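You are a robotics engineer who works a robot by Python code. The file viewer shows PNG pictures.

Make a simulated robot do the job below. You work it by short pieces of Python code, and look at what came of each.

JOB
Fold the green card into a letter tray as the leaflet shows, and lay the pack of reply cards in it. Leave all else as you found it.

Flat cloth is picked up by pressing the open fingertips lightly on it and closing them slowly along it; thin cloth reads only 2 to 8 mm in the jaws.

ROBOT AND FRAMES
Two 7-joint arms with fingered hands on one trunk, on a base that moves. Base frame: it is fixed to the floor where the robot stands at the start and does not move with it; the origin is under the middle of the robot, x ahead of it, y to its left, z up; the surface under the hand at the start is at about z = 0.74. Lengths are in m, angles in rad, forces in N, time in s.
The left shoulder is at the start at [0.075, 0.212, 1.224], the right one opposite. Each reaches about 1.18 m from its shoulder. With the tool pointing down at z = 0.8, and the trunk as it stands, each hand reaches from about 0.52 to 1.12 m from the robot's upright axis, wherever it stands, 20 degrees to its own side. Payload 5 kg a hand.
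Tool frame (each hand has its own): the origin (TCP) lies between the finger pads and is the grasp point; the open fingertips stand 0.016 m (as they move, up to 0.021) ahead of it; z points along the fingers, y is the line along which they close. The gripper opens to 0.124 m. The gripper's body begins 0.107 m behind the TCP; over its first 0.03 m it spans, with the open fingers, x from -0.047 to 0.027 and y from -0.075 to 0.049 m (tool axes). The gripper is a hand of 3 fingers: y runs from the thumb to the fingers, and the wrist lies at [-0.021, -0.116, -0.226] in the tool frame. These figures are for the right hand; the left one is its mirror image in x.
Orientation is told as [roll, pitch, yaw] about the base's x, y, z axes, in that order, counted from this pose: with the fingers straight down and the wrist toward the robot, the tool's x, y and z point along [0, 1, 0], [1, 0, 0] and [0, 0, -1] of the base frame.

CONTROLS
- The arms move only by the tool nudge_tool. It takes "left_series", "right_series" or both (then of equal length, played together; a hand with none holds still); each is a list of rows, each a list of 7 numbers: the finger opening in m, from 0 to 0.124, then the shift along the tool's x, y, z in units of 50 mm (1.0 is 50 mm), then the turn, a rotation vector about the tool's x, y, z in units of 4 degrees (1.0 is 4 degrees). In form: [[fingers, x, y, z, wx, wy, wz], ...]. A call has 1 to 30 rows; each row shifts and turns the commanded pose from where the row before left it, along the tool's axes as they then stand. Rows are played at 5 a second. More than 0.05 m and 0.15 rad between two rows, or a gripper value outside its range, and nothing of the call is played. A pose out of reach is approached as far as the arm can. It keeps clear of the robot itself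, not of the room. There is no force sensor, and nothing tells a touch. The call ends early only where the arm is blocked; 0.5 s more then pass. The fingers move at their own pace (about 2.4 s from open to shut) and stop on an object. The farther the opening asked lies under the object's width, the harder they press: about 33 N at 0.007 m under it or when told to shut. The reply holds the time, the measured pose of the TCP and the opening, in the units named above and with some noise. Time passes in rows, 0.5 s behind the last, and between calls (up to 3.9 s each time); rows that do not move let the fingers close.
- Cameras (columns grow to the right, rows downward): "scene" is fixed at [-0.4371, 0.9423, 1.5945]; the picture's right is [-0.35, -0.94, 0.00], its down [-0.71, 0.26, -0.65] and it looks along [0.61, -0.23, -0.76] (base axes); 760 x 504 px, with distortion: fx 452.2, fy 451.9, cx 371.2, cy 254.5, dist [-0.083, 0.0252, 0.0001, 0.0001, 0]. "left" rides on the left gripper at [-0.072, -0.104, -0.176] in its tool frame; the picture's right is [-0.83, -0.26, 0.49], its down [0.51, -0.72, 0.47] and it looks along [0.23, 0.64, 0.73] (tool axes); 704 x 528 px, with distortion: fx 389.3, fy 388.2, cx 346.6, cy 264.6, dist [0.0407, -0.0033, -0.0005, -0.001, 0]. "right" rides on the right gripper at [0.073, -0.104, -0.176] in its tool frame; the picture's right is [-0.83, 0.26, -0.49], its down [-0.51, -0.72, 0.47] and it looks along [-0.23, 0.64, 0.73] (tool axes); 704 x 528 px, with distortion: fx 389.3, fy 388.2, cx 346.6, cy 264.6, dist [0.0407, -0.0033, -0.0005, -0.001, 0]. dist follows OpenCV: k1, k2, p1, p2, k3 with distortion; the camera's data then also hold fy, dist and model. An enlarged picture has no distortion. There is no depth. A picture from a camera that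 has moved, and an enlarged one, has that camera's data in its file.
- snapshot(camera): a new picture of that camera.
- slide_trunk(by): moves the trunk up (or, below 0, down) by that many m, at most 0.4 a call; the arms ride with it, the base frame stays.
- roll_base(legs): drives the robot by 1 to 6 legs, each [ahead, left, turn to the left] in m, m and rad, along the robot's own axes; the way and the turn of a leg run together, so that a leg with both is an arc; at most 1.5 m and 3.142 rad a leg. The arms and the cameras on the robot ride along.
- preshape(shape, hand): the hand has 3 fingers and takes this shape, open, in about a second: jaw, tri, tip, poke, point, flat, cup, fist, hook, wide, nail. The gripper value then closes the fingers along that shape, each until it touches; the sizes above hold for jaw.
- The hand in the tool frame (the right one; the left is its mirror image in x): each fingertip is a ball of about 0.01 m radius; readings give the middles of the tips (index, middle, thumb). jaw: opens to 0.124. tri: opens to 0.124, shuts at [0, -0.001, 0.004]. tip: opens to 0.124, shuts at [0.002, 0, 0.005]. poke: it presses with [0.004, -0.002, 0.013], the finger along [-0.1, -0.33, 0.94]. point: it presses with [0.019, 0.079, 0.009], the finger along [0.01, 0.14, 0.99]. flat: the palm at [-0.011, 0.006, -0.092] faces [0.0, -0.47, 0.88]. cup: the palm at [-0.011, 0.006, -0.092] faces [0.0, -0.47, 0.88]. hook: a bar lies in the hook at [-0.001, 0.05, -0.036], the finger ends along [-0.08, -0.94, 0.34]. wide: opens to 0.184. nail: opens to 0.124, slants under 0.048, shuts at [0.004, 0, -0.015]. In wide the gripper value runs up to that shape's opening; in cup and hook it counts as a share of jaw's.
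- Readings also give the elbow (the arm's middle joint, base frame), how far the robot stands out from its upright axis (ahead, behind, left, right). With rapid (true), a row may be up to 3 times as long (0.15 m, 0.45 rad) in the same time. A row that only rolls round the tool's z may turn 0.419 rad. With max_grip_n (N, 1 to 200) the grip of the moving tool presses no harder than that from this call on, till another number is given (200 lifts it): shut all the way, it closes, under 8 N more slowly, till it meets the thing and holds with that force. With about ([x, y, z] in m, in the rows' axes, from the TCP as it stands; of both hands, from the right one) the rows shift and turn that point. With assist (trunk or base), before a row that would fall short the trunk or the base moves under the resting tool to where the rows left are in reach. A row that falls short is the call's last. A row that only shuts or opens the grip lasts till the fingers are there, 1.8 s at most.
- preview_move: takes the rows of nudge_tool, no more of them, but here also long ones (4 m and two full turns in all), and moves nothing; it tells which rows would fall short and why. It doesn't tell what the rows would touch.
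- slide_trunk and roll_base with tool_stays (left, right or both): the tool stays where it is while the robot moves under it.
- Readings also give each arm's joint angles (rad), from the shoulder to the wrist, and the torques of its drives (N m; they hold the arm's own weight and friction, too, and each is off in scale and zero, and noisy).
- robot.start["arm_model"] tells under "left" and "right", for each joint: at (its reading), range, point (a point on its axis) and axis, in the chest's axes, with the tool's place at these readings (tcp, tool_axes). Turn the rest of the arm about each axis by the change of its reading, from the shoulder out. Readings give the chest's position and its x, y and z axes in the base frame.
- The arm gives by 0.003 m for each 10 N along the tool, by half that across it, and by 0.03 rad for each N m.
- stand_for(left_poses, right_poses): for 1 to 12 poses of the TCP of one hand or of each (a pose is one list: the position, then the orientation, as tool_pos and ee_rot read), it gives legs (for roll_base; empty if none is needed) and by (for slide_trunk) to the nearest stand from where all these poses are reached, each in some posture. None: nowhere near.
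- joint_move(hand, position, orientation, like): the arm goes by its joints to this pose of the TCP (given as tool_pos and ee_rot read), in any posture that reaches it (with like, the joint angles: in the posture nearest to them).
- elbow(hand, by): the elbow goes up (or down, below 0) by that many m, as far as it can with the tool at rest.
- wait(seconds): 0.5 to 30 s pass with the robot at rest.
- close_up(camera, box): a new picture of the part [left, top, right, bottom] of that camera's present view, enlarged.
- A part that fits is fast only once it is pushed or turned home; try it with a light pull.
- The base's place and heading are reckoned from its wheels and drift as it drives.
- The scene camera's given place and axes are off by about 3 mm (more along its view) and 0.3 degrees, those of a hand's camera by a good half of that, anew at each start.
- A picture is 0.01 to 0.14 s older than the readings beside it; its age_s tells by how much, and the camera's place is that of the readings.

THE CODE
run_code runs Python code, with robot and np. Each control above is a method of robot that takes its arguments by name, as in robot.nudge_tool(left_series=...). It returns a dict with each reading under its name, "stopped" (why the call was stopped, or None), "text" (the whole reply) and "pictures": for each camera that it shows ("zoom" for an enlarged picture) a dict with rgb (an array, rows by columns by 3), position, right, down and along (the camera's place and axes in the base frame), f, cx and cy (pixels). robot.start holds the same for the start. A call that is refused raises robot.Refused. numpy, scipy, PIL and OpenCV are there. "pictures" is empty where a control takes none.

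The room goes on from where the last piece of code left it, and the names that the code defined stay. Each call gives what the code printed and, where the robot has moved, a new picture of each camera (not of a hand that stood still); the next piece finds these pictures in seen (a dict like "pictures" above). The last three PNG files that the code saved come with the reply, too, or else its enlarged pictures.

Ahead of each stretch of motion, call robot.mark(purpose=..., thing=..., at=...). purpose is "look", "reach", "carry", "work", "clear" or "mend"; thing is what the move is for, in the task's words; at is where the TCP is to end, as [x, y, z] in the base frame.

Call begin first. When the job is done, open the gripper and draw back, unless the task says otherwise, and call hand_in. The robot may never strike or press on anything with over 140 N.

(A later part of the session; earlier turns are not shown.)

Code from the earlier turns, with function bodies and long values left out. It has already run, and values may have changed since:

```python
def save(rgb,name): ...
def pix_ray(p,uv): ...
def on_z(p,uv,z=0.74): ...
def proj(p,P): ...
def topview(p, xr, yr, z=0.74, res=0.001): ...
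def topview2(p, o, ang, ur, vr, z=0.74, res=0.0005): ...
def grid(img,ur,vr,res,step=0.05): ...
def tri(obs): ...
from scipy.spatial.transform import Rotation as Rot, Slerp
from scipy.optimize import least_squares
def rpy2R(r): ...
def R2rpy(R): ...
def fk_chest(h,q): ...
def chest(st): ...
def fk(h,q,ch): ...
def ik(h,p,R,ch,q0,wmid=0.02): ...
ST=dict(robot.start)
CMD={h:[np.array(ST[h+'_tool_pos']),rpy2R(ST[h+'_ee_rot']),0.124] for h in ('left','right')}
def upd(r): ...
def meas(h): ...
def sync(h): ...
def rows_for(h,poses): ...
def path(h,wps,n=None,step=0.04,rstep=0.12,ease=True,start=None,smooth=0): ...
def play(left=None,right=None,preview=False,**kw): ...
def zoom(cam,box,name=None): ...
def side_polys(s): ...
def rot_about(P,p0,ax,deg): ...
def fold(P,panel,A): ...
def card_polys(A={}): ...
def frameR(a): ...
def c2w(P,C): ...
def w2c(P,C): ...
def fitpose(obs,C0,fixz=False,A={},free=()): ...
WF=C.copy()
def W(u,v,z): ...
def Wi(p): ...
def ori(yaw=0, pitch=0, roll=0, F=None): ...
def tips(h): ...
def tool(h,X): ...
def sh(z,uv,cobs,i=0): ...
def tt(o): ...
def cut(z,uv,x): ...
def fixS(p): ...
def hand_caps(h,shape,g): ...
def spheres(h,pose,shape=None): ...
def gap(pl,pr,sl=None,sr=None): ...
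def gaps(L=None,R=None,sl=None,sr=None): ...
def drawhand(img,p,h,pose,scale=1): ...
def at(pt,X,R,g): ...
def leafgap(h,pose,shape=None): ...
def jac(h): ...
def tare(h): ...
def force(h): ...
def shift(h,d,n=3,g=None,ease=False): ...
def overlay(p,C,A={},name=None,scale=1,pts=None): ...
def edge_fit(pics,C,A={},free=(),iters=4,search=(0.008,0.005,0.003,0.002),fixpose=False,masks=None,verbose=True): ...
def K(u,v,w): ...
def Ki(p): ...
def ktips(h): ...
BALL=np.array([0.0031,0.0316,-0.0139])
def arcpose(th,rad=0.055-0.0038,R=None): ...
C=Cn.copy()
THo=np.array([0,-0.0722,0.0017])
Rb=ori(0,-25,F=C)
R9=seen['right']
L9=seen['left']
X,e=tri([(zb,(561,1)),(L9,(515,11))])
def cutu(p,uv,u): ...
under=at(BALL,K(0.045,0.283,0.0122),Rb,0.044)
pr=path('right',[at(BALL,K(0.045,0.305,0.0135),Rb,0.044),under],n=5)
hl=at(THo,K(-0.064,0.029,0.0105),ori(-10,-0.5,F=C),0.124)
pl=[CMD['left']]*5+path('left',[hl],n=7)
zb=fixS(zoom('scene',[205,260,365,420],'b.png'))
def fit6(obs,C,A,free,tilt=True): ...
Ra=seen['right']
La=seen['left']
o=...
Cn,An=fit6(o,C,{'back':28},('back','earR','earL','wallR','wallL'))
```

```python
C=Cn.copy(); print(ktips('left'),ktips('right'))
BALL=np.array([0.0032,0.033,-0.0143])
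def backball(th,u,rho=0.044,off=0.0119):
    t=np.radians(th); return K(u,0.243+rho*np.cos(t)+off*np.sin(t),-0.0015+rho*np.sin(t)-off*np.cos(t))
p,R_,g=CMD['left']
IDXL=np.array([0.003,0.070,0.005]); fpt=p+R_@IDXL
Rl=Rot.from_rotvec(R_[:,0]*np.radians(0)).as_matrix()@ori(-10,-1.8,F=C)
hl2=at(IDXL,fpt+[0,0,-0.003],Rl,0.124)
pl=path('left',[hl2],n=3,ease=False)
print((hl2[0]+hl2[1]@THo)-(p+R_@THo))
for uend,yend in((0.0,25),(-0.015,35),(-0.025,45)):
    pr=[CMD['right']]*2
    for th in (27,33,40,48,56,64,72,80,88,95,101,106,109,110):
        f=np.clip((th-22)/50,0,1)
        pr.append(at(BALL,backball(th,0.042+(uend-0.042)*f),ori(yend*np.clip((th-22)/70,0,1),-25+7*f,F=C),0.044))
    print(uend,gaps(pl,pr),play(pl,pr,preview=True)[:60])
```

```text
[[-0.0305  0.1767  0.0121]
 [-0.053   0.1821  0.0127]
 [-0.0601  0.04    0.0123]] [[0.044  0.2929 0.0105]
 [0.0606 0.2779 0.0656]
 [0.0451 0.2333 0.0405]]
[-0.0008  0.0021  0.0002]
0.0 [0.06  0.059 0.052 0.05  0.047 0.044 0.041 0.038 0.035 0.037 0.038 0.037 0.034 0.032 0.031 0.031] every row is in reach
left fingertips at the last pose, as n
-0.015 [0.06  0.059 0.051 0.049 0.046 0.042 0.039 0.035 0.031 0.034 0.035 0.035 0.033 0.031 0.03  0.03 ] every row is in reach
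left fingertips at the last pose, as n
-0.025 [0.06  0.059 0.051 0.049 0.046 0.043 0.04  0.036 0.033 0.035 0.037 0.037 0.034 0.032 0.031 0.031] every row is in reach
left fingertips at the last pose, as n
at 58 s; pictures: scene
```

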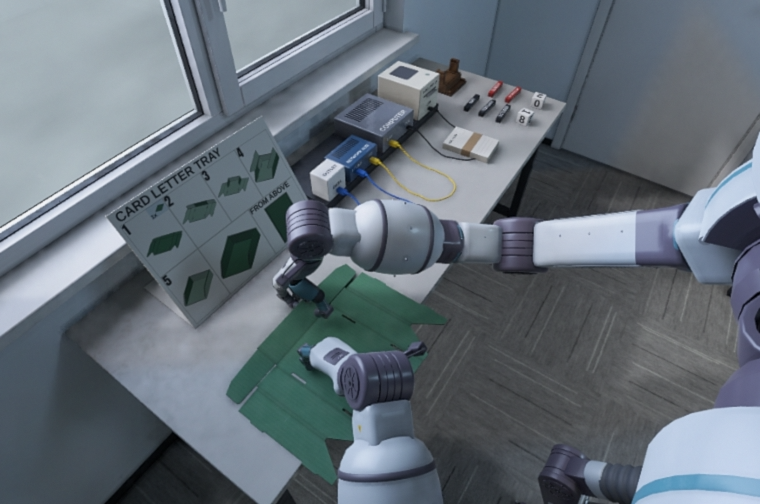

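```python
def backpose(th,uend=-0.018,yend=37,rho=0.044):
    f=np.clip((th-26)/40,0,1)
    return at(BALL,backball(th,0.042+(uend-0.042)*f,rho),ori(yend*np.clip((th-26)/60,0,1),-25+7*f,F=C),0.044)
pr=[CMD['right']]*2+[backpose(t) for t in (30,34,39,44,50,56,61,65,67)]
robot.mark(purpose='work',thing='back wall of the green card',at=list(map(float,pr[-1][0])))
r=play(pl,pr); print(ktips('left'),force('left'),ktips('right'),force('right'))
zb=fixS(zoom('scene',[205,260,365,420],'b.png'))
```

```text
left pos [-0.0456  0.868   0.758 ] err mm [0.8 1.5 4.8] rot err [ 1.14 -1.59  0.33] g 0.123 elbow [-0.5644, 0.92, 0.8221]
right pos [0.0932 0.8969 0.7737] err mm [ 1.3 -0.9 -0.2] rot err [-0.31 -0.2  -0.18] g 0.0433 elbow [0.0482, 0.43, 0.8973]
[[-0.0321  0.1757  0.0099]
 [-0.053   0.1858  0.0107]
 [-0.0636  0.0387  0.0126]] [  2.5   0.8 -13.3] [[-0.0166  0.2697  0.0349]
 [ 0.0079  0.2576  0.0858]
 [ 0.01    0.2151  0.0562]] [-1.7 -2.9 -2.5]
at 60 s; pictures: scene, right, left, b.png
```

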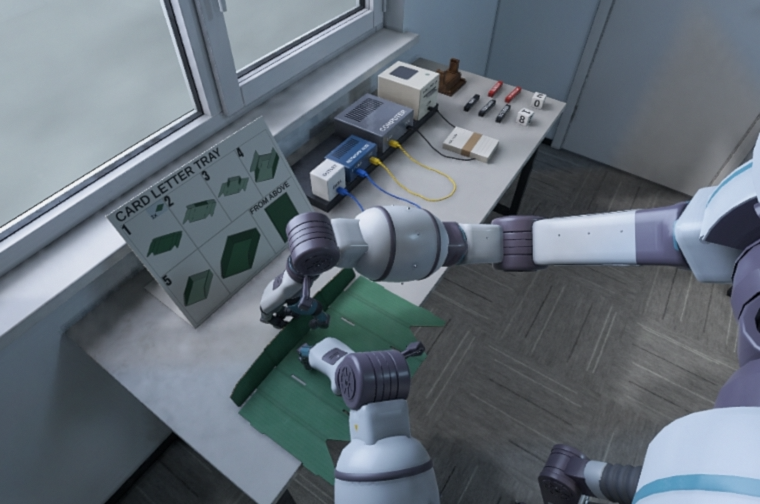

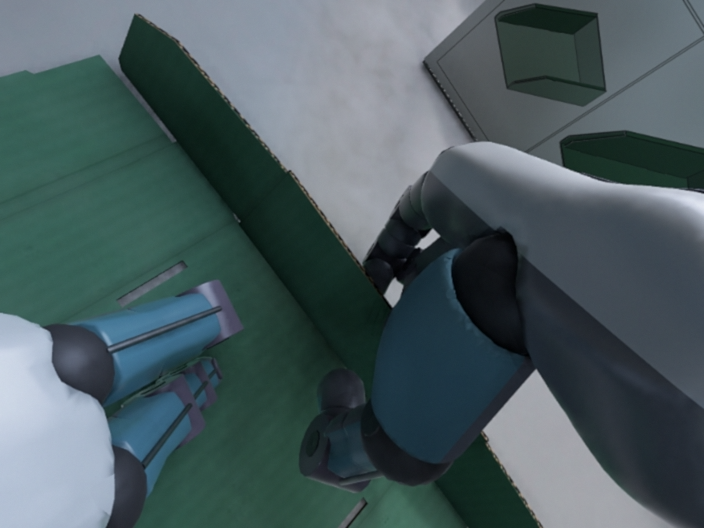

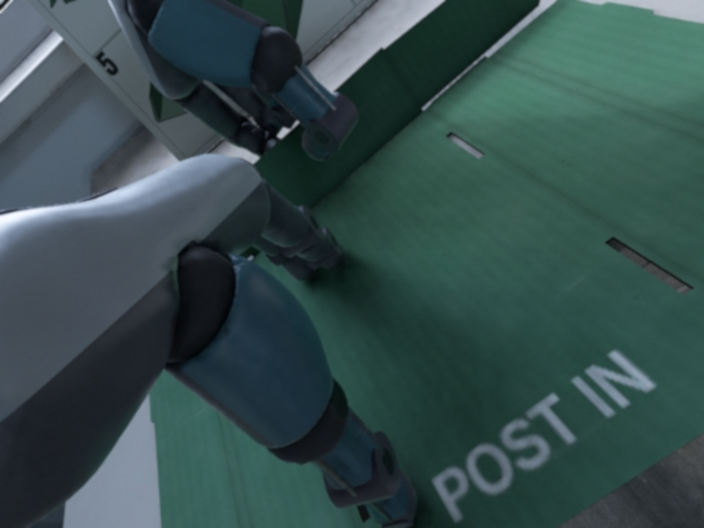

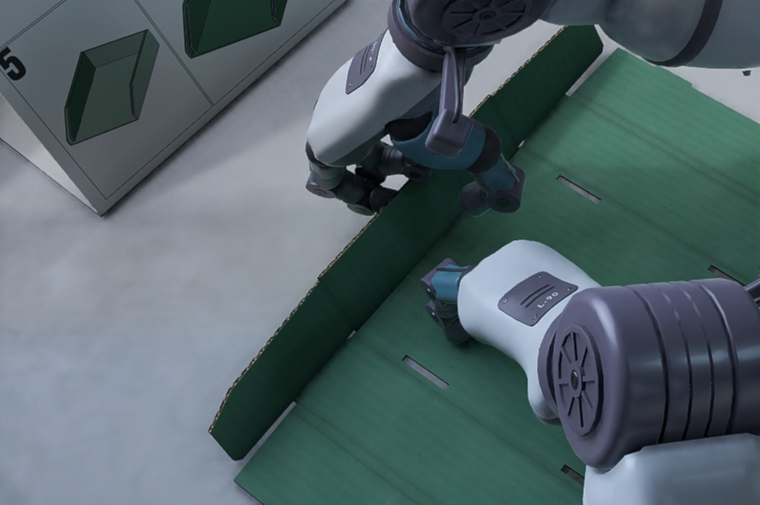

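```python
Ra=seen['right']; La=seen['left']
o=[(Ra,(289,171),(-0.088,0.298,0),'back'),(zb,(318,280),(-0.088,0.298,0),'back'),(La,(383,48),(0.088,0.298,0),'back'),
(Ra,(136,14),(-0.1975,0.281,0),'earL'),(zb,(211,431),(-0.1975,0.281,0),'earL'),
(Ra,(182,260),(-0.087,0.205,0),'base'),(Ra,(122,307),(-0.082,0.168,0),'base'),(zb,(407,355),(-0.082,0.205,0),'base'),(zb,(443,390),(-0.087,0.168,0),'base'),(zb,(564,465),(-0.082,0.075,0),'base'),
(zb,(560,175),(0.087,0.205,0),'base'),(zb,(597,204),(0.082,0.168,0),'base'),(zb,(711,266),(0.087,0.075,0),'base'),
(La,(446,135),(0.082,0.205,0),'base'),(La,(485,155),(0.087,0.168,0),'base'),(La,(606,242),(0.082,0.075,0),'base'),(La,(693,289),(0.087,0.038,0),'base'),
(zb,(233,480),(-0.2055,0.237,0),'innerL'),(zb,(618,48),(0.2055,0.237,0),'innerR'),(Ra,(100,55),(-0.2055,0.237,0),'innerL')]
Cn,An=fit6(o,C,{'back':65},('back','earL'),tilt=False)
C=Cn.copy()
pr=[backpose(t,rho=0.044) for t in (72,79,87,95,103,109,113,115)]
print(gaps(None,pr))
robot.mark(purpose='work',thing='back wall of the green card',at=list(map(float,pr[-1][0])))
r=play(right=pr); print(ktips('right'),force('right'),force('left'))
Rb1=robot.snapshot(camera='right')['pictures']['right']; zb1=fixS(zoom('scene',[205,260,365,420],'a.png'))
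pr=[backpose(t,rho=0.044) for t in (110,103,96,90,86,84)]
r=play(right=pr); print(ktips('right'),force('right'),force('left'))
zb=fixS(zoom('scene',[205,260,365,420],'b.png'))
```

```text
pose [ 0.002  -0.1268  0.743 ] yaw -0.26 tilt [5.7 0. ] {'back': 64.9, 'earL': 1.3} 
res [1.5 1.2 4.1 2.6 2.  2.6 2.8 1.4 0.8 0.4 0.2 0.9 0.5 1.6 3.4 1.  3.8 0.6 1.2 0.7]
[0.031 0.033 0.035 0.031 0.029 0.027 0.026 0.025]
right pos [0.0687 0.8794 0.7836] err mm [1.7 1.4 0.6] rot err [-0.1  -0.14 -0.16] g 0.0433 elbow [0.0542, 0.4137, 0.9002]
[[-0.0175  0.2365  0.0443]
 [ 0.0088  0.2285  0.0957]
 [ 0.0194  0.1873  0.0661]] [ 0.2 -4.7 -6. ] [ -0.5  -2.2 -13.6]
right pos [0.086  0.8902 0.7807] err mm [-0.3 -1.6  0.1] rot err [-0.17  0.18  0.24] g 0.0435 elbow [0.0569, 0.4222, 0.9088]
[[-0.0163  0.2573  0.0413]
 [ 0.01    0.2491  0.0927]
 [ 0.0199  0.2077  0.0633]] [ 0.3  0.  -3.9] [ -1.   -2.3 -12.8]
at 64 s; pictures: scene, right, a.png, b.png
```

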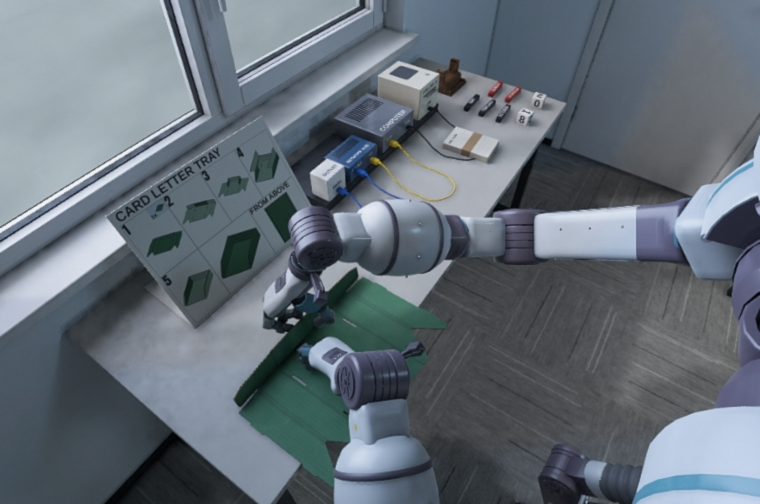

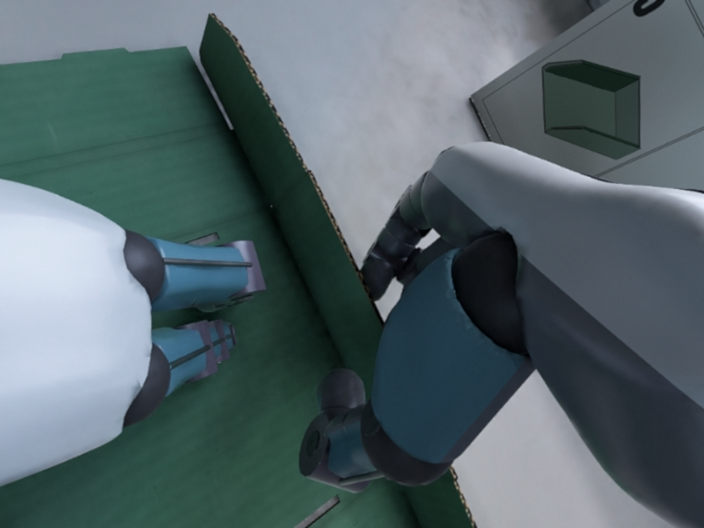

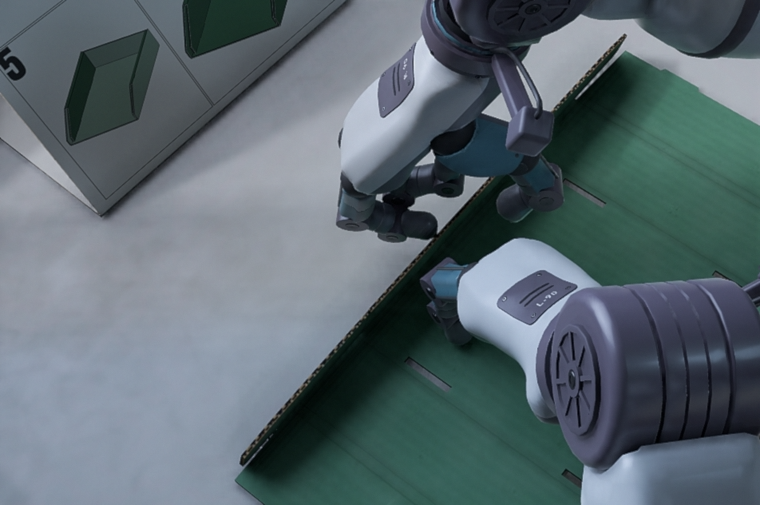

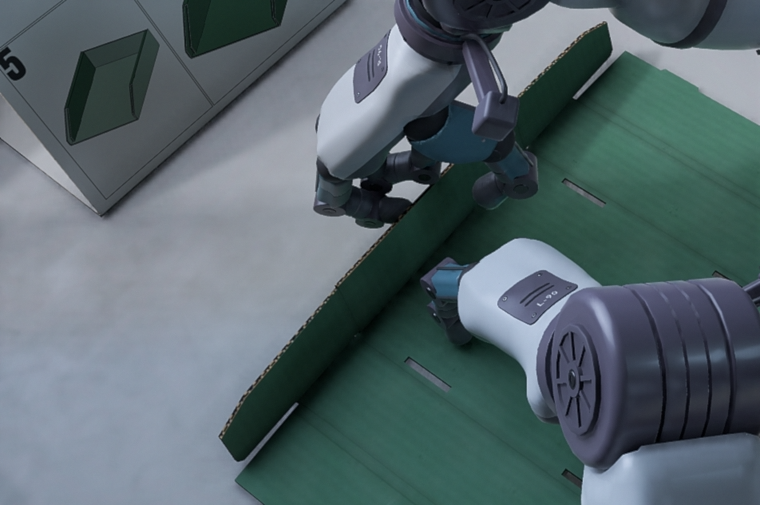

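```python
Ra=seen['right']
base_o=[(zb,(409,357),(-0.082,0.205,0),'base'),(zb,(446,392),(-0.087,0.168,0),'base'),(zb,(567,469),(-0.082,0.075,0),'base'),(zb,(566,178),(0.087,0.205,0),'base'),(zb,(603,207),(0.082,0.168,0),'base'),(zb,(717,270),(0.087,0.075,0),'base'),(zb,(235,481),(-0.2055,0.237,0),'innerL'),(zb,(625,51),(0.2055,0.237,0),'innerR'),(Ra,(185,46),(-0.2055,0.237,0),'innerL'),(Ra,(215,232),(-0.087,0.205,0),'base')]
Cn,An=fit6(base_o+[(zb,(222,438),(-0.1975,0.281,0),'earL'),(zb,(606,23),(0.1975,0.281,0),'earR'),(Ra,(210,13),(-0.1975,0.281,0),'earL'),(zb,(335,289),(-0.088,0.298,0),'back')],C,{'back':80},('back',),tilt=False)
_,A1=fit6(base_o+[(zb1,(243,464),(-0.1975,0.281,0),'earL'),(zb1,(627,36),(0.1975,0.281,0),'earR')],C,{'back':110},('back',),tilt=False)
C=Cn.copy(); print(ktips('right'))
z=fixS(zoom('scene',[275,300,315,340],'a.png')); z2=zoom('right',[330,235,430,335],'b.png'); overlay(zb,C,An,name='c.png',scale=1.4)
```

```text
pose [ 0.0009 -0.1304  0.743 ] yaw -0.66 tilt [0. 0.] {'back': 80.6} 
res [0.2 1.3 0.1 0.6 0.7 0.5 1.1 0.2 1.7 0.9 1.5 1.1 0.5 1.8]
pose [ 0.0008 -0.1303  0.743 ] yaw -0.65 tilt [0. 0.] {'back': 110.9} 
res [0.3 1.3 0.2 0.7 0.8 0.6 1.1 0.1 1.6 1.  3.5 0.7]
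[[-0.017   0.2608  0.0413]
 [ 0.0094  0.2528  0.0927]
 [ 0.0196  0.2114  0.0633]]
at 64 s; pictures: a.png, b.png, c.png
```

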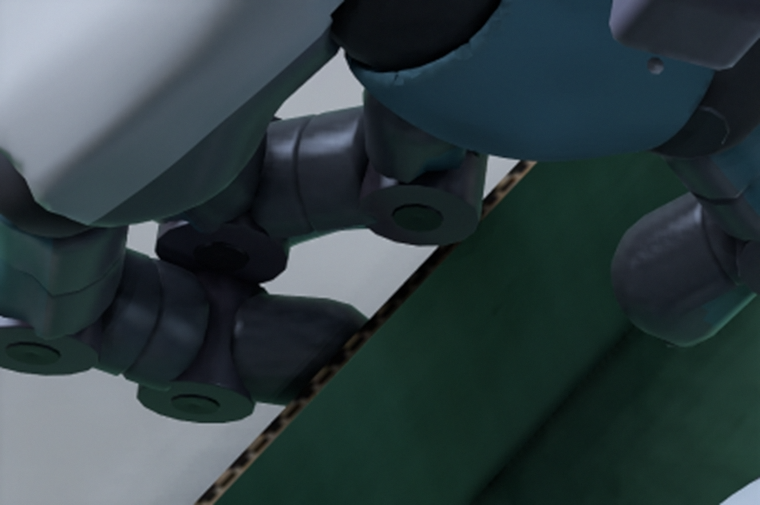

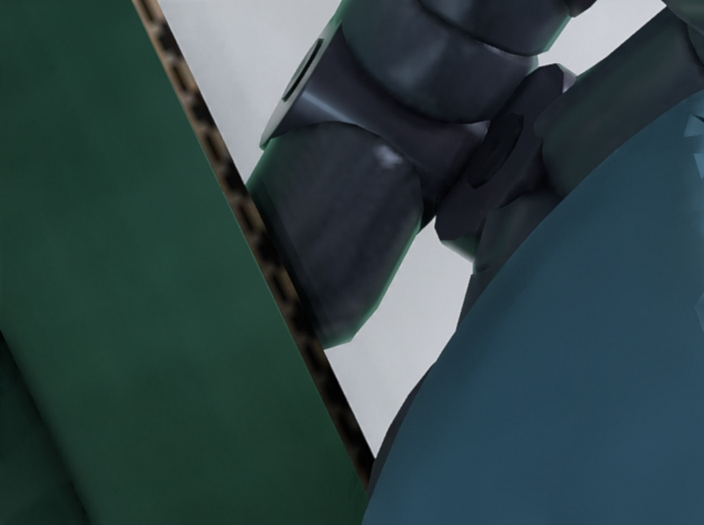

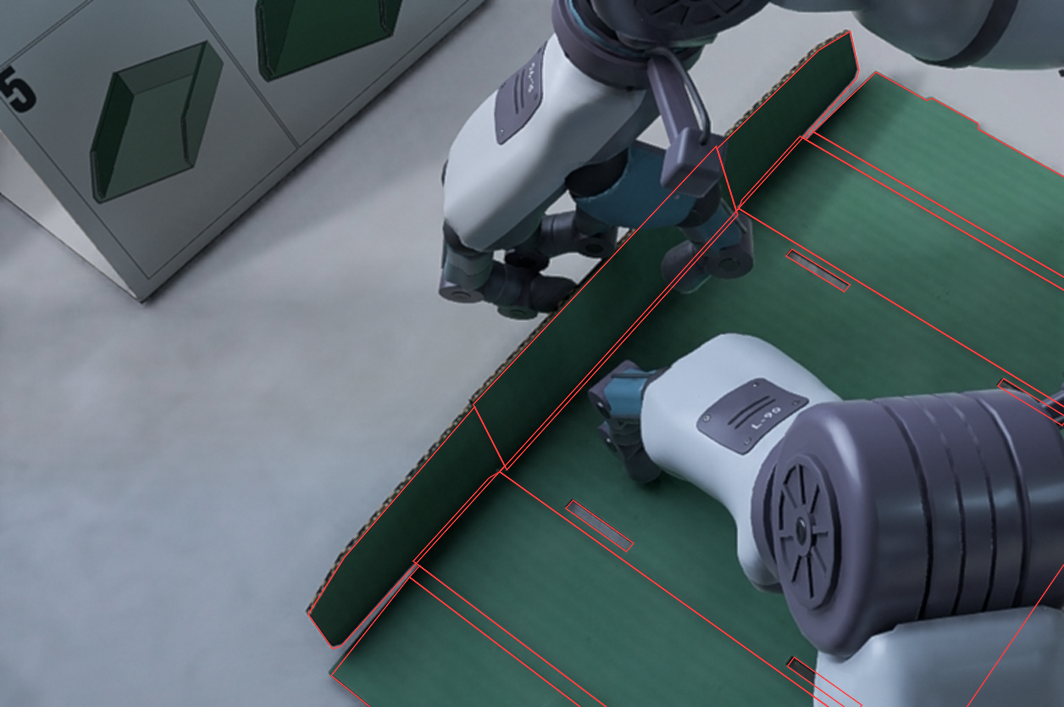

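```python
pr=[backpose(t,yend=42,rho=0.044) for t in (88,97,106,114,121,126,128,128.5)]
print(gaps(None,pr))
robot.mark(purpose='work',thing='back wall of the green card',at=list(map(float,pr[-1][0])))
r=play(right=pr); print(ktips('right'),force('right'),force('left'))
zb1=fixS(zoom('scene',[205,260,365,420],'a.png'))
pr=[backpose(t,yend=42,rho=0.044) for t in (123,113,102,91,82)]+[at(BALL,backball(75,-0.012),ori(42,-18,F=C),0.044),at(BALL,backball(72,-0.008),ori(42,-18,F=C),0.044)]
r=play(right=pr); print(ktips('right'),force('right'),force('left'))
zb=fixS(zoom('scene',[205,260,365,420],'b.png'))
```

```text
[0.038 0.034 0.032 0.029 0.025 0.022 0.02  0.02 ]
right pos [0.0592 0.8695 0.7807] err mm [0.5 0.2 0.8] rot err [ 0.04 -0.12 -0.31] g 0.0436 elbow [0.0516, 0.4017, 0.8961]
[[-0.017   0.2232  0.0417]
 [ 0.01    0.2189  0.0928]
 [ 0.024   0.1788  0.0631]] [ 1.3 -5.2 -7.3] [ -1.   -1.8 -13. ]
right pos [0.0995 0.8842 0.7745] err mm [-0.5 -0.7 -1.8] rot err [-0.23  0.23 -0.06] g 0.0434 elbow [0.0611, 0.4174, 0.9136]
[[-0.0072  0.2666  0.0349]
 [ 0.0201  0.261   0.0865]
 [ 0.0343  0.2207  0.0571]] [ 1.1  0.3 -3.5] [ -0.6  -2.2 -12.2]
at 68 s; pictures: scene, right, a.png, b.png
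```

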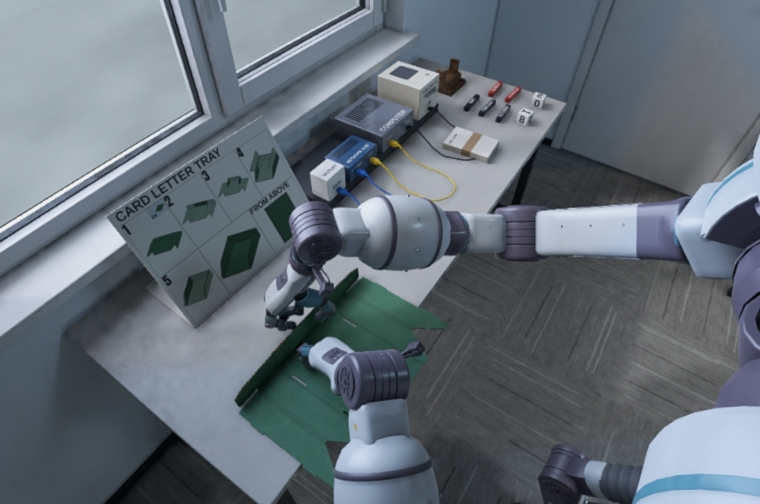

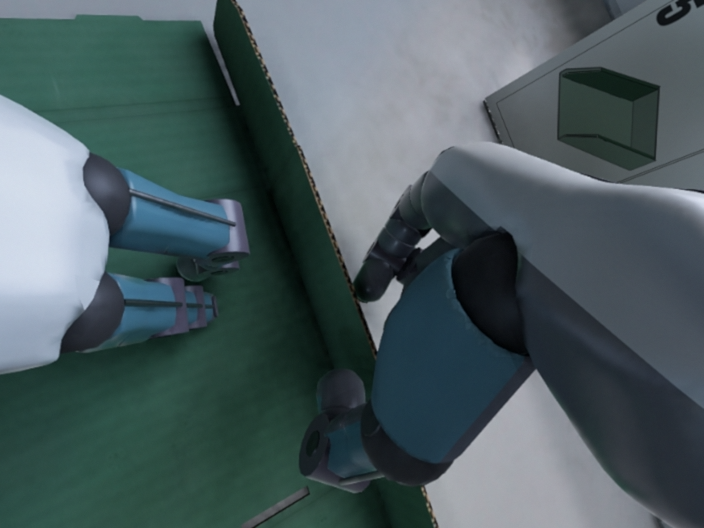

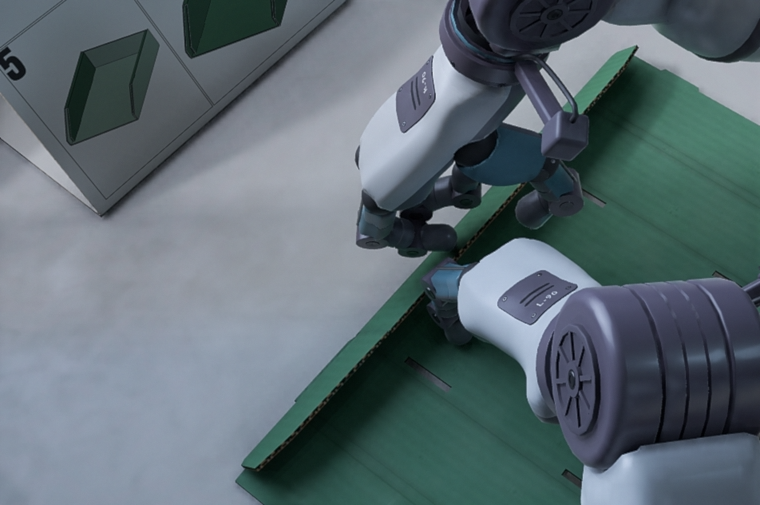

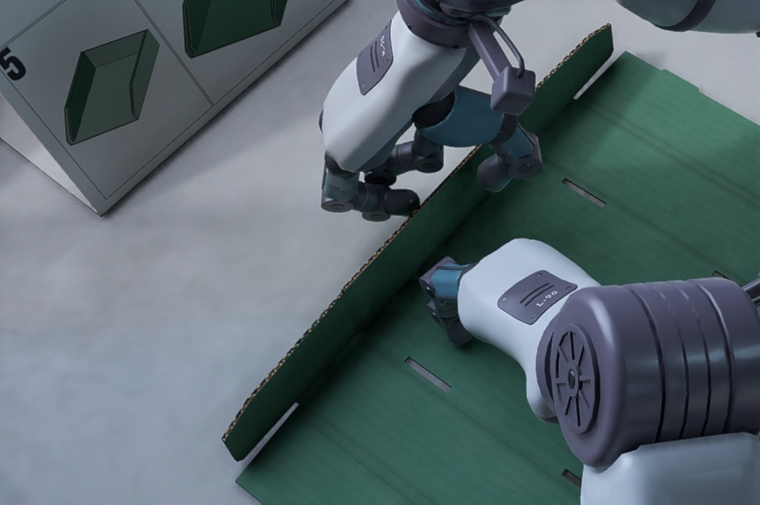

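```python
base_o=[(zb,(409,357),(-0.082,0.205,0),'base'),(zb,(446,392),(-0.087,0.168,0),'base'),(zb,(567,469),(-0.082,0.075,0),'base'),(zb,(566,178),(0.087,0.205,0),'base'),(zb,(603,207),(0.082,0.168,0),'base'),(zb,(717,270),(0.087,0.075,0),'base'),(zb,(235,481),(-0.2055,0.237,0),'innerL'),(zb,(625,51),(0.2055,0.237,0),'innerR')]
Cn,An=fit6(base_o+[(zb,(225,440),(-0.1975,0.281,0),'earL'),(zb,(610,25),(0.1975,0.281,0),'earR'),(zb,(343,291),(-0.088,0.298,0),'back')],C,{'back':85},('back',),tilt=False)
_,A1=fit6(base_o+[(zb1,(257,473),(-0.1975,0.281,0),'earL'),(zb1,(638,47),(0.1975,0.281,0),'earR')],C,{'back':120},('back',),tilt=False)
overlay(seen['right'],C,An,name='a.png',scale=1.4); overlay(zb,C,An,name='c.png',scale=1.4)
print(ST['right_fingertips'])
```

```text
pose [ 0.0008 -0.1302  0.743 ] yaw -0.74 tilt [0. 0.] {'back': 85.7} 
res [0.5 1.  0.4 0.6 0.5 0.5 0.7 0.5 1.1 1.3 0.3]
pose [ 0.0008 -0.1302  0.743 ] yaw -0.7 tilt [0. 0.] {'back': 128.6} 
res [0.4 1.1 0.4 0.7 0.7 0.6 0.8 0.2 1.  0.7]
[[0.0032, 0.0323, -0.0142], [-0.0132, -0.0052, -0.0562], [0.0031, -0.0334, -0.0159]]
at 68 s; pictures: a.png, c.png
```

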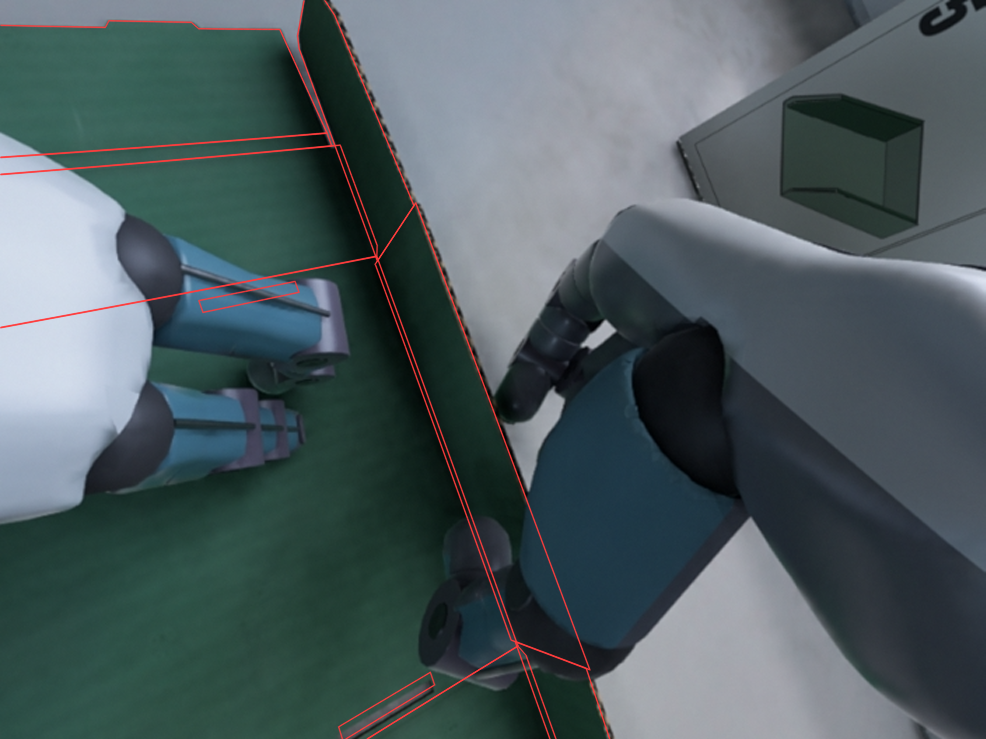

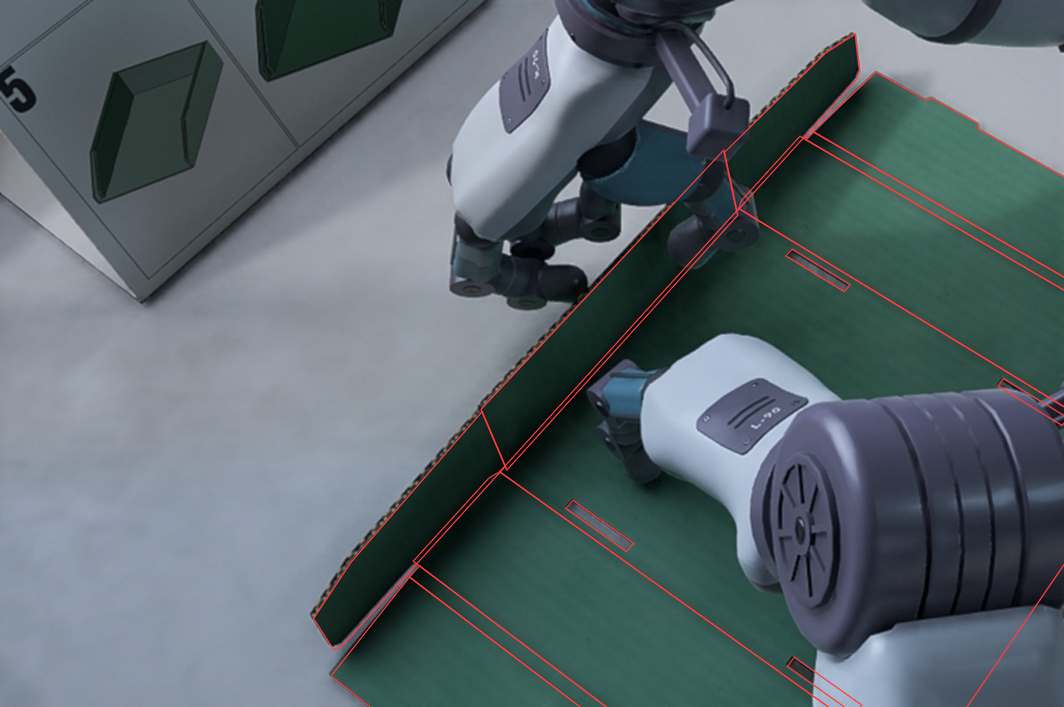

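```python
BALL=np.array([0.0032,0.0326,-0.0142])
pr=[backpose(t,yend=42,rho=0.043) for t in (80,92,104,116,126,132,134.5,135)]
robot.mark(purpose='work',thing='back wall of the green card',at=list(map(float,pr[-1][0])))
r=play(right=pr); print(ktips('right'),force('right'),force('left'))
zb1=fixS(zoom('scene',[205,260,365,420],'a.png'))
IDXo=np.array([0.0004,0.069,0.003])
def earball(e,s=1,rho=0.07,w=0.024,off=0.012):
    t=np.radians(e); return K(s*(0.088+rho*np.cos(t)+off*np.sin(t)),0.243-rho*np.sin(t)+off*np.cos(t),w)
pr=[backpose(t,yend=42,rho=0.043) for t in (128,116,102,88)]
a=at(BALL,K(0.0,0.268,0.046),ori(42,-20,F=C),0.044)
b=at(np.array([0.002,0.05,-0.004]),K(0.07,0.275,0.05),ori(40,-21,F=C),0.09)
c=at(IDXo,K(0.135,0.277,0.04),ori(36,-21,F=C),0.12)
d=at(IDXo,earball(-12),ori(35,-21,F=C),0.12)
pr+=[a]+path('right',[b,c,d],n=11,start=a,ease=False)+[d]
print([round(leafgap('right',x),3) for x in pr],gaps(None,pr))
robot.mark(purpose='reach',thing='right ear of the green card',at=list(map(float,d[0])))
r=play(right=pr); print(ST['right_fingertips'],ktips('right'))
zb=fixS(zoom('scene',[205,260,365,420],'b.png'))
```

```text
right pos [0.0566 0.8665 0.7787] err mm [ 1.  -1.   1.8] rot err [ 0.22 -0.11 -0.1 ] g 0.0453 elbow [0.0569, 0.4, 0.8986]
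[[-0.0162  0.221   0.0401]
 [ 0.0111  0.215   0.0908]
 [ 0.0252  0.175   0.061 ]] [ 0.9 -7.5 -8.1] [ -1.   -1.5 -13.4]
[np.float64(0.194), np.float64(0.187), np.float64(0.178), np.float64(0.168), np.float64(0.158), np.float64(0.156), np.float64(0.154), np.float64(0.152), np.float64(0.15), np.float64(0.148), np.float64(0.147), np.float64(0.146), np.float64(0.145), np.float64(0.144), np.float64(0.143), np.float64(0.142), np.float64(0.142)] [0.021 0.028 0.033 0.037 0.06  0.073 0.082 0.092 0.102 0.113 0.123 0.133 0.144 0.156 0.164 0.168 0.168]
right pos [0.1753 0.727  0.7945] err mm [ 0.9 -0.4 -0. ] rot err [-0.06  0.08  0.27] g 0.1153 elbow [0.0854, 0.2817, 0.9267]
[[-0.0003, 0.0683, 0.0038], [-0.0132, -0.0052, -0.0562], [-0.0003, -0.0682, 0.002]] [[0.1556 0.2692 0.0234]
 [0.1934 0.2384 0.1058]
 [0.2289 0.1658 0.0742]]
at 73 s; pictures: scene, right, a.png, b.png
```

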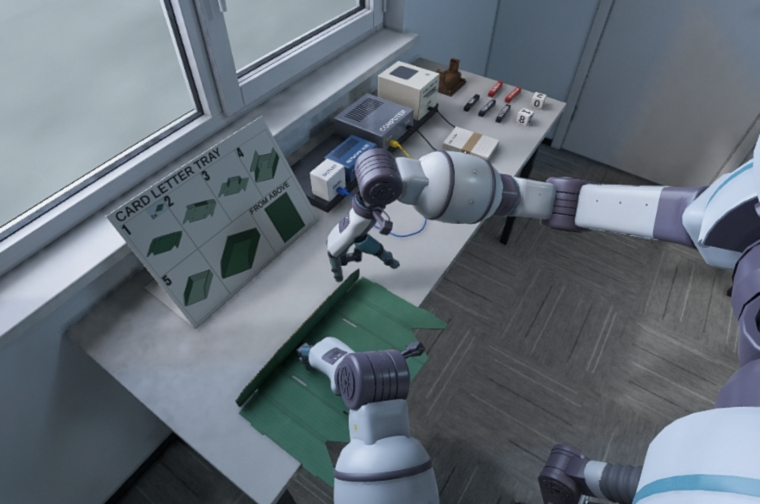

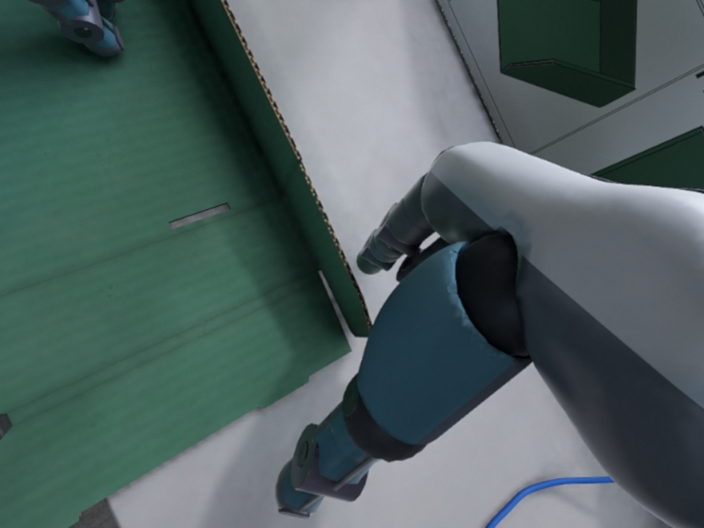

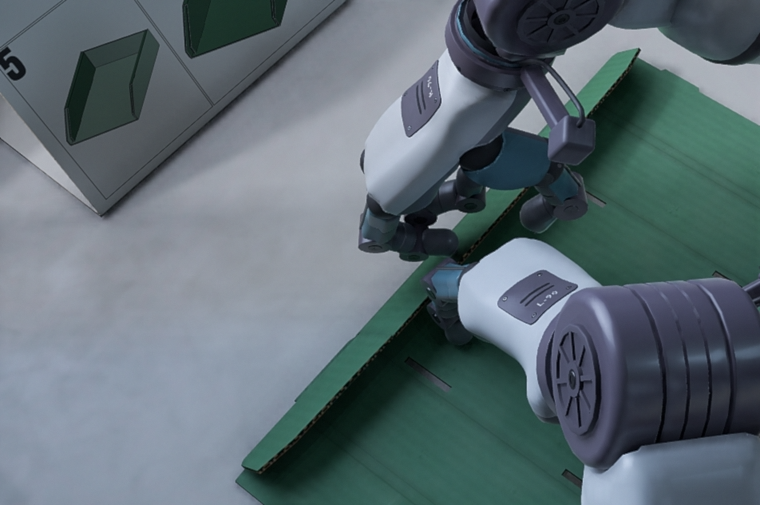

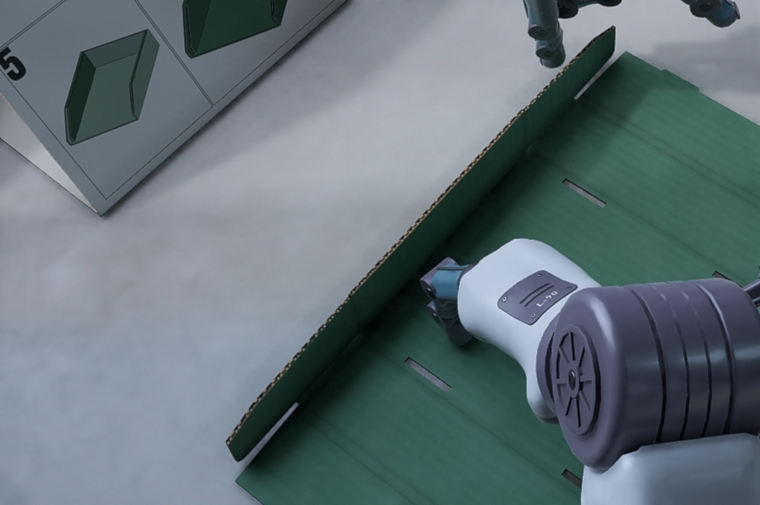

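```python
base_o=[(zb,(409,357),(-0.082,0.205,0),'base'),(zb,(446,392),(-0.087,0.168,0),'base'),(zb,(567,469),(-0.082,0.075,0),'base'),(zb,(566,178),(0.087,0.205,0),'base'),(zb,(603,207),(0.082,0.168,0),'base'),(zb,(717,270),(0.087,0.075,0),'base'),(zb,(235,481),(-0.2055,0.237,0),'innerL'),(zb,(625,51),(0.2055,0.237,0),'innerR')]
Cn,An=fit6(base_o+[(zb,(228,443),(-0.1975,0.281,0),'earL'),(zb,(615,27),(0.1975,0.281,0),'earR'),(zb,(350,294),(-0.088,0.298,0),'back')],C,{'back':85},('back',),tilt=False)
_,A1=fit6(base_o+[(zb1,(259,474),(-0.1975,0.281,0),'earL'),(zb1,(641,50),(0.1975,0.281,0),'earR')],C,{'back':120},('back',),tilt=False)
def earpose(e,**k): return at(IDXo,earball(e,**k),ori(35+np.clip(e,0,140)*0.12,-21,F=C),0.12)
es=[-6,4,16,30,44,58,72,86,100,112,122,129,132,133]
pr=[earpose(e) for e in es]
print(gaps(None,pr,sr='jaw'),play(right=pr,preview=True))
tare('right')
```

```text
pose [ 0.0007 -0.1302  0.743 ] yaw -0.82 tilt [0. 0.] {'back': 91.3} 
res [0.6 0.8 0.5 0.6 0.5 0.4 0.6 0.8 0.4 1.  1.1]
pose [ 0.0005 -0.1302  0.743 ] yaw -0.79 tilt [0. 0.] {'back': 132.1} 
res [0.5 0.9 0.5 0.6 0.7 0.6 0.4 0.5 0.6 0.5]
[0.165 0.159 0.153 0.143 0.132 0.12  0.106 0.09  0.073 0.059 0.047 0.04  0.037 0.036] every row is in reach
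right fingertips at the last pose, as now bent (base frame): [[0.067, 0.824, 0.766], [0.076, 0.777, 0.849], [0.056, 0.697, 0.817]]
at 73 s; pictures: scene
```

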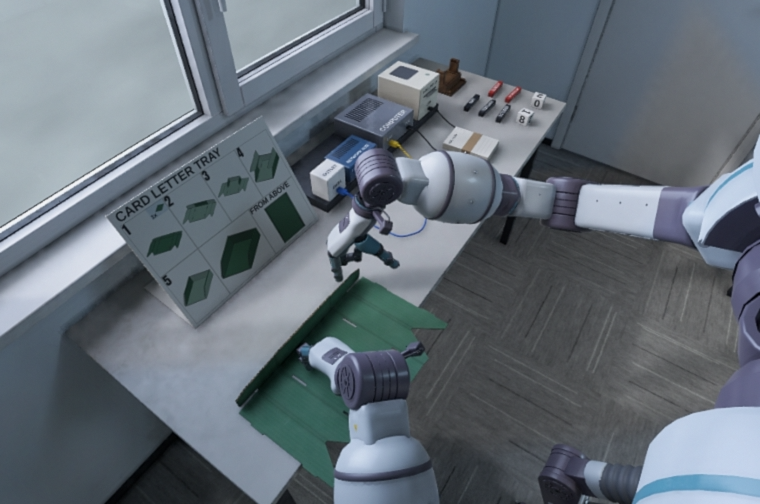

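```python
def earpose(e,**k):
    f=np.clip(e,0,130)/130
    return at(IDXo,earball(e,**k),ori(35+13*f,-21+5*f,F=C),0.12)
pr=[earpose(e) for e in [-6,4,16,30,44,58,72,86,100,112,121,127,129.5,130]]
robot.mark(purpose='work',thing='right ear of the green card',at=list(map(float,pr[-1][0])))
r=play(right=pr); print(ktips('right'),force('right'),force('left'))
zb1=fixS(zoom('scene',[205,260,365,420],'a.png'))
```

```text
right pos [0.0568 0.7563 0.7886] err mm [-1.8 -1.2 -0.3] rot err [-0.19  0.19 -0.15] g 0.1125 elbow [0.0587, 0.2854, 0.8945]
[[0.0528 0.1798 0.0222]
 [0.1022 0.1531 0.101 ]
 [0.1517 0.0895 0.0629]] [-3.2 -0.  -5. ] [  0.1  -1.5 -13.8]
at 77 s; pictures: scene, right, a.png
```

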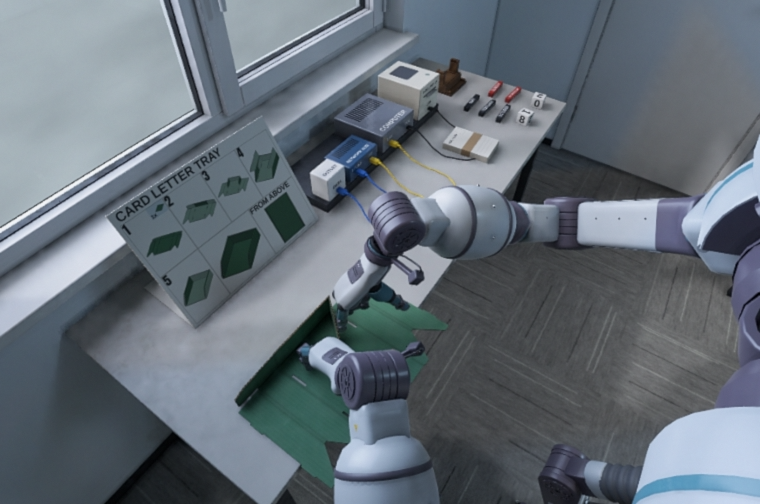

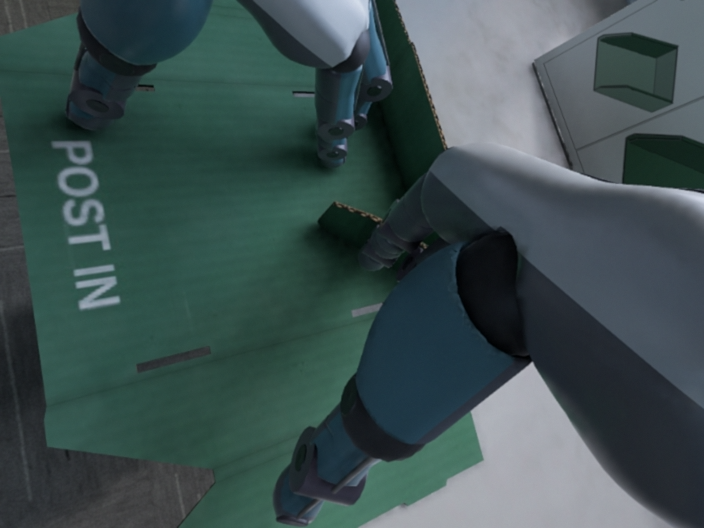

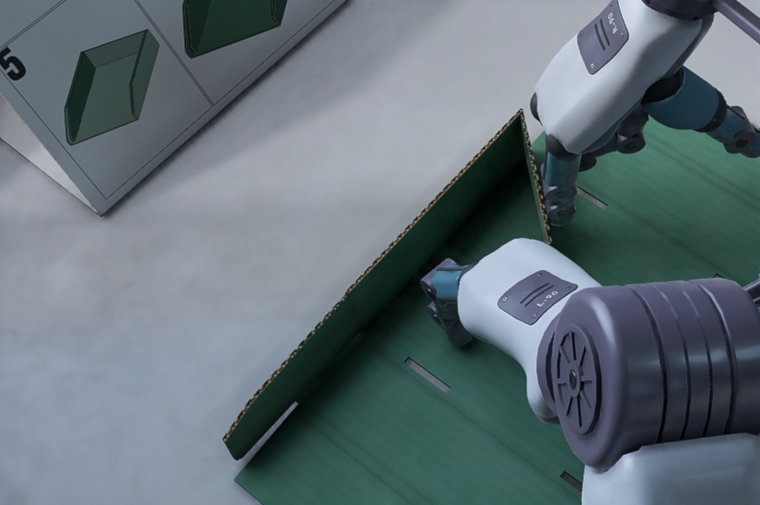

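```python
Ra=seen['right']
def fitA(obs,A,free,Cc=None):
    Cc=C if Cc is None else Cc
    def f(x):
        AA=dict(A); AA.update(dict(zip(free,x))); o=[]
        for p,uv,m,panel in obs:
            Wp=c2w(fold(m,panel,AA)[0],Cc); o+=list((proj(p,Wp)[0]-uv)/p['f']*np.linalg.norm(Wp-p['position'])*1000)
        return np.array(o)
    s=least_squares(f,[A.get(k,0) for k in free]); AA=dict(A); AA.update(dict(zip(free,map(float,s.x))))
    print({k:round(float(v),1) for k,v in AA.items()},np.linalg.norm(s.fun.reshape(-1,2),axis=1).round(1)); return AA
A=fitA([(Ra,(335,203),(0.1975,0.281,-0.0015),'earR'),(Ra,(319,223),(0.1975,0.25,-0.003),'earR'),(zb1,(521,110),(0.088,0.298,-0.0015),'back'),(zb1,(225,440),(-0.1975,0.281,0),'earL')],{'back':90,'earR':130},('back','earR'))
pr=[earpose(e) for e in [126,116,104,92,82,76,74]]
r=play(right=pr); print(ktips('right'),force('right'))
zb=fixS(zoom('scene',[225,270,385,420],'b.png'))
Lz=robot.snapshot(camera='left')['pictures']['left']; overlay(Lz,C,{'back':90,'earR':90},name='a.png',scale=1.4)
```

```text
{'back': 90.2, 'earR': 130.0} [0.9 0.1 1.4 3. ]
right pos [0.0867 0.7006 0.7925] err mm [-0.7 -2.1  1.2] rot err [-0.15  0.15  0.3 ] g 0.1185 elbow [0.0626, 0.2369, 0.9041]
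[[0.1205 0.1772 0.0237]
 [0.1652 0.1482 0.1045]
 [0.2098 0.0795 0.0693]] [-0.6 -0.7 -5.7]
at 79 s; pictures: scene, right, b.png, a.png
```

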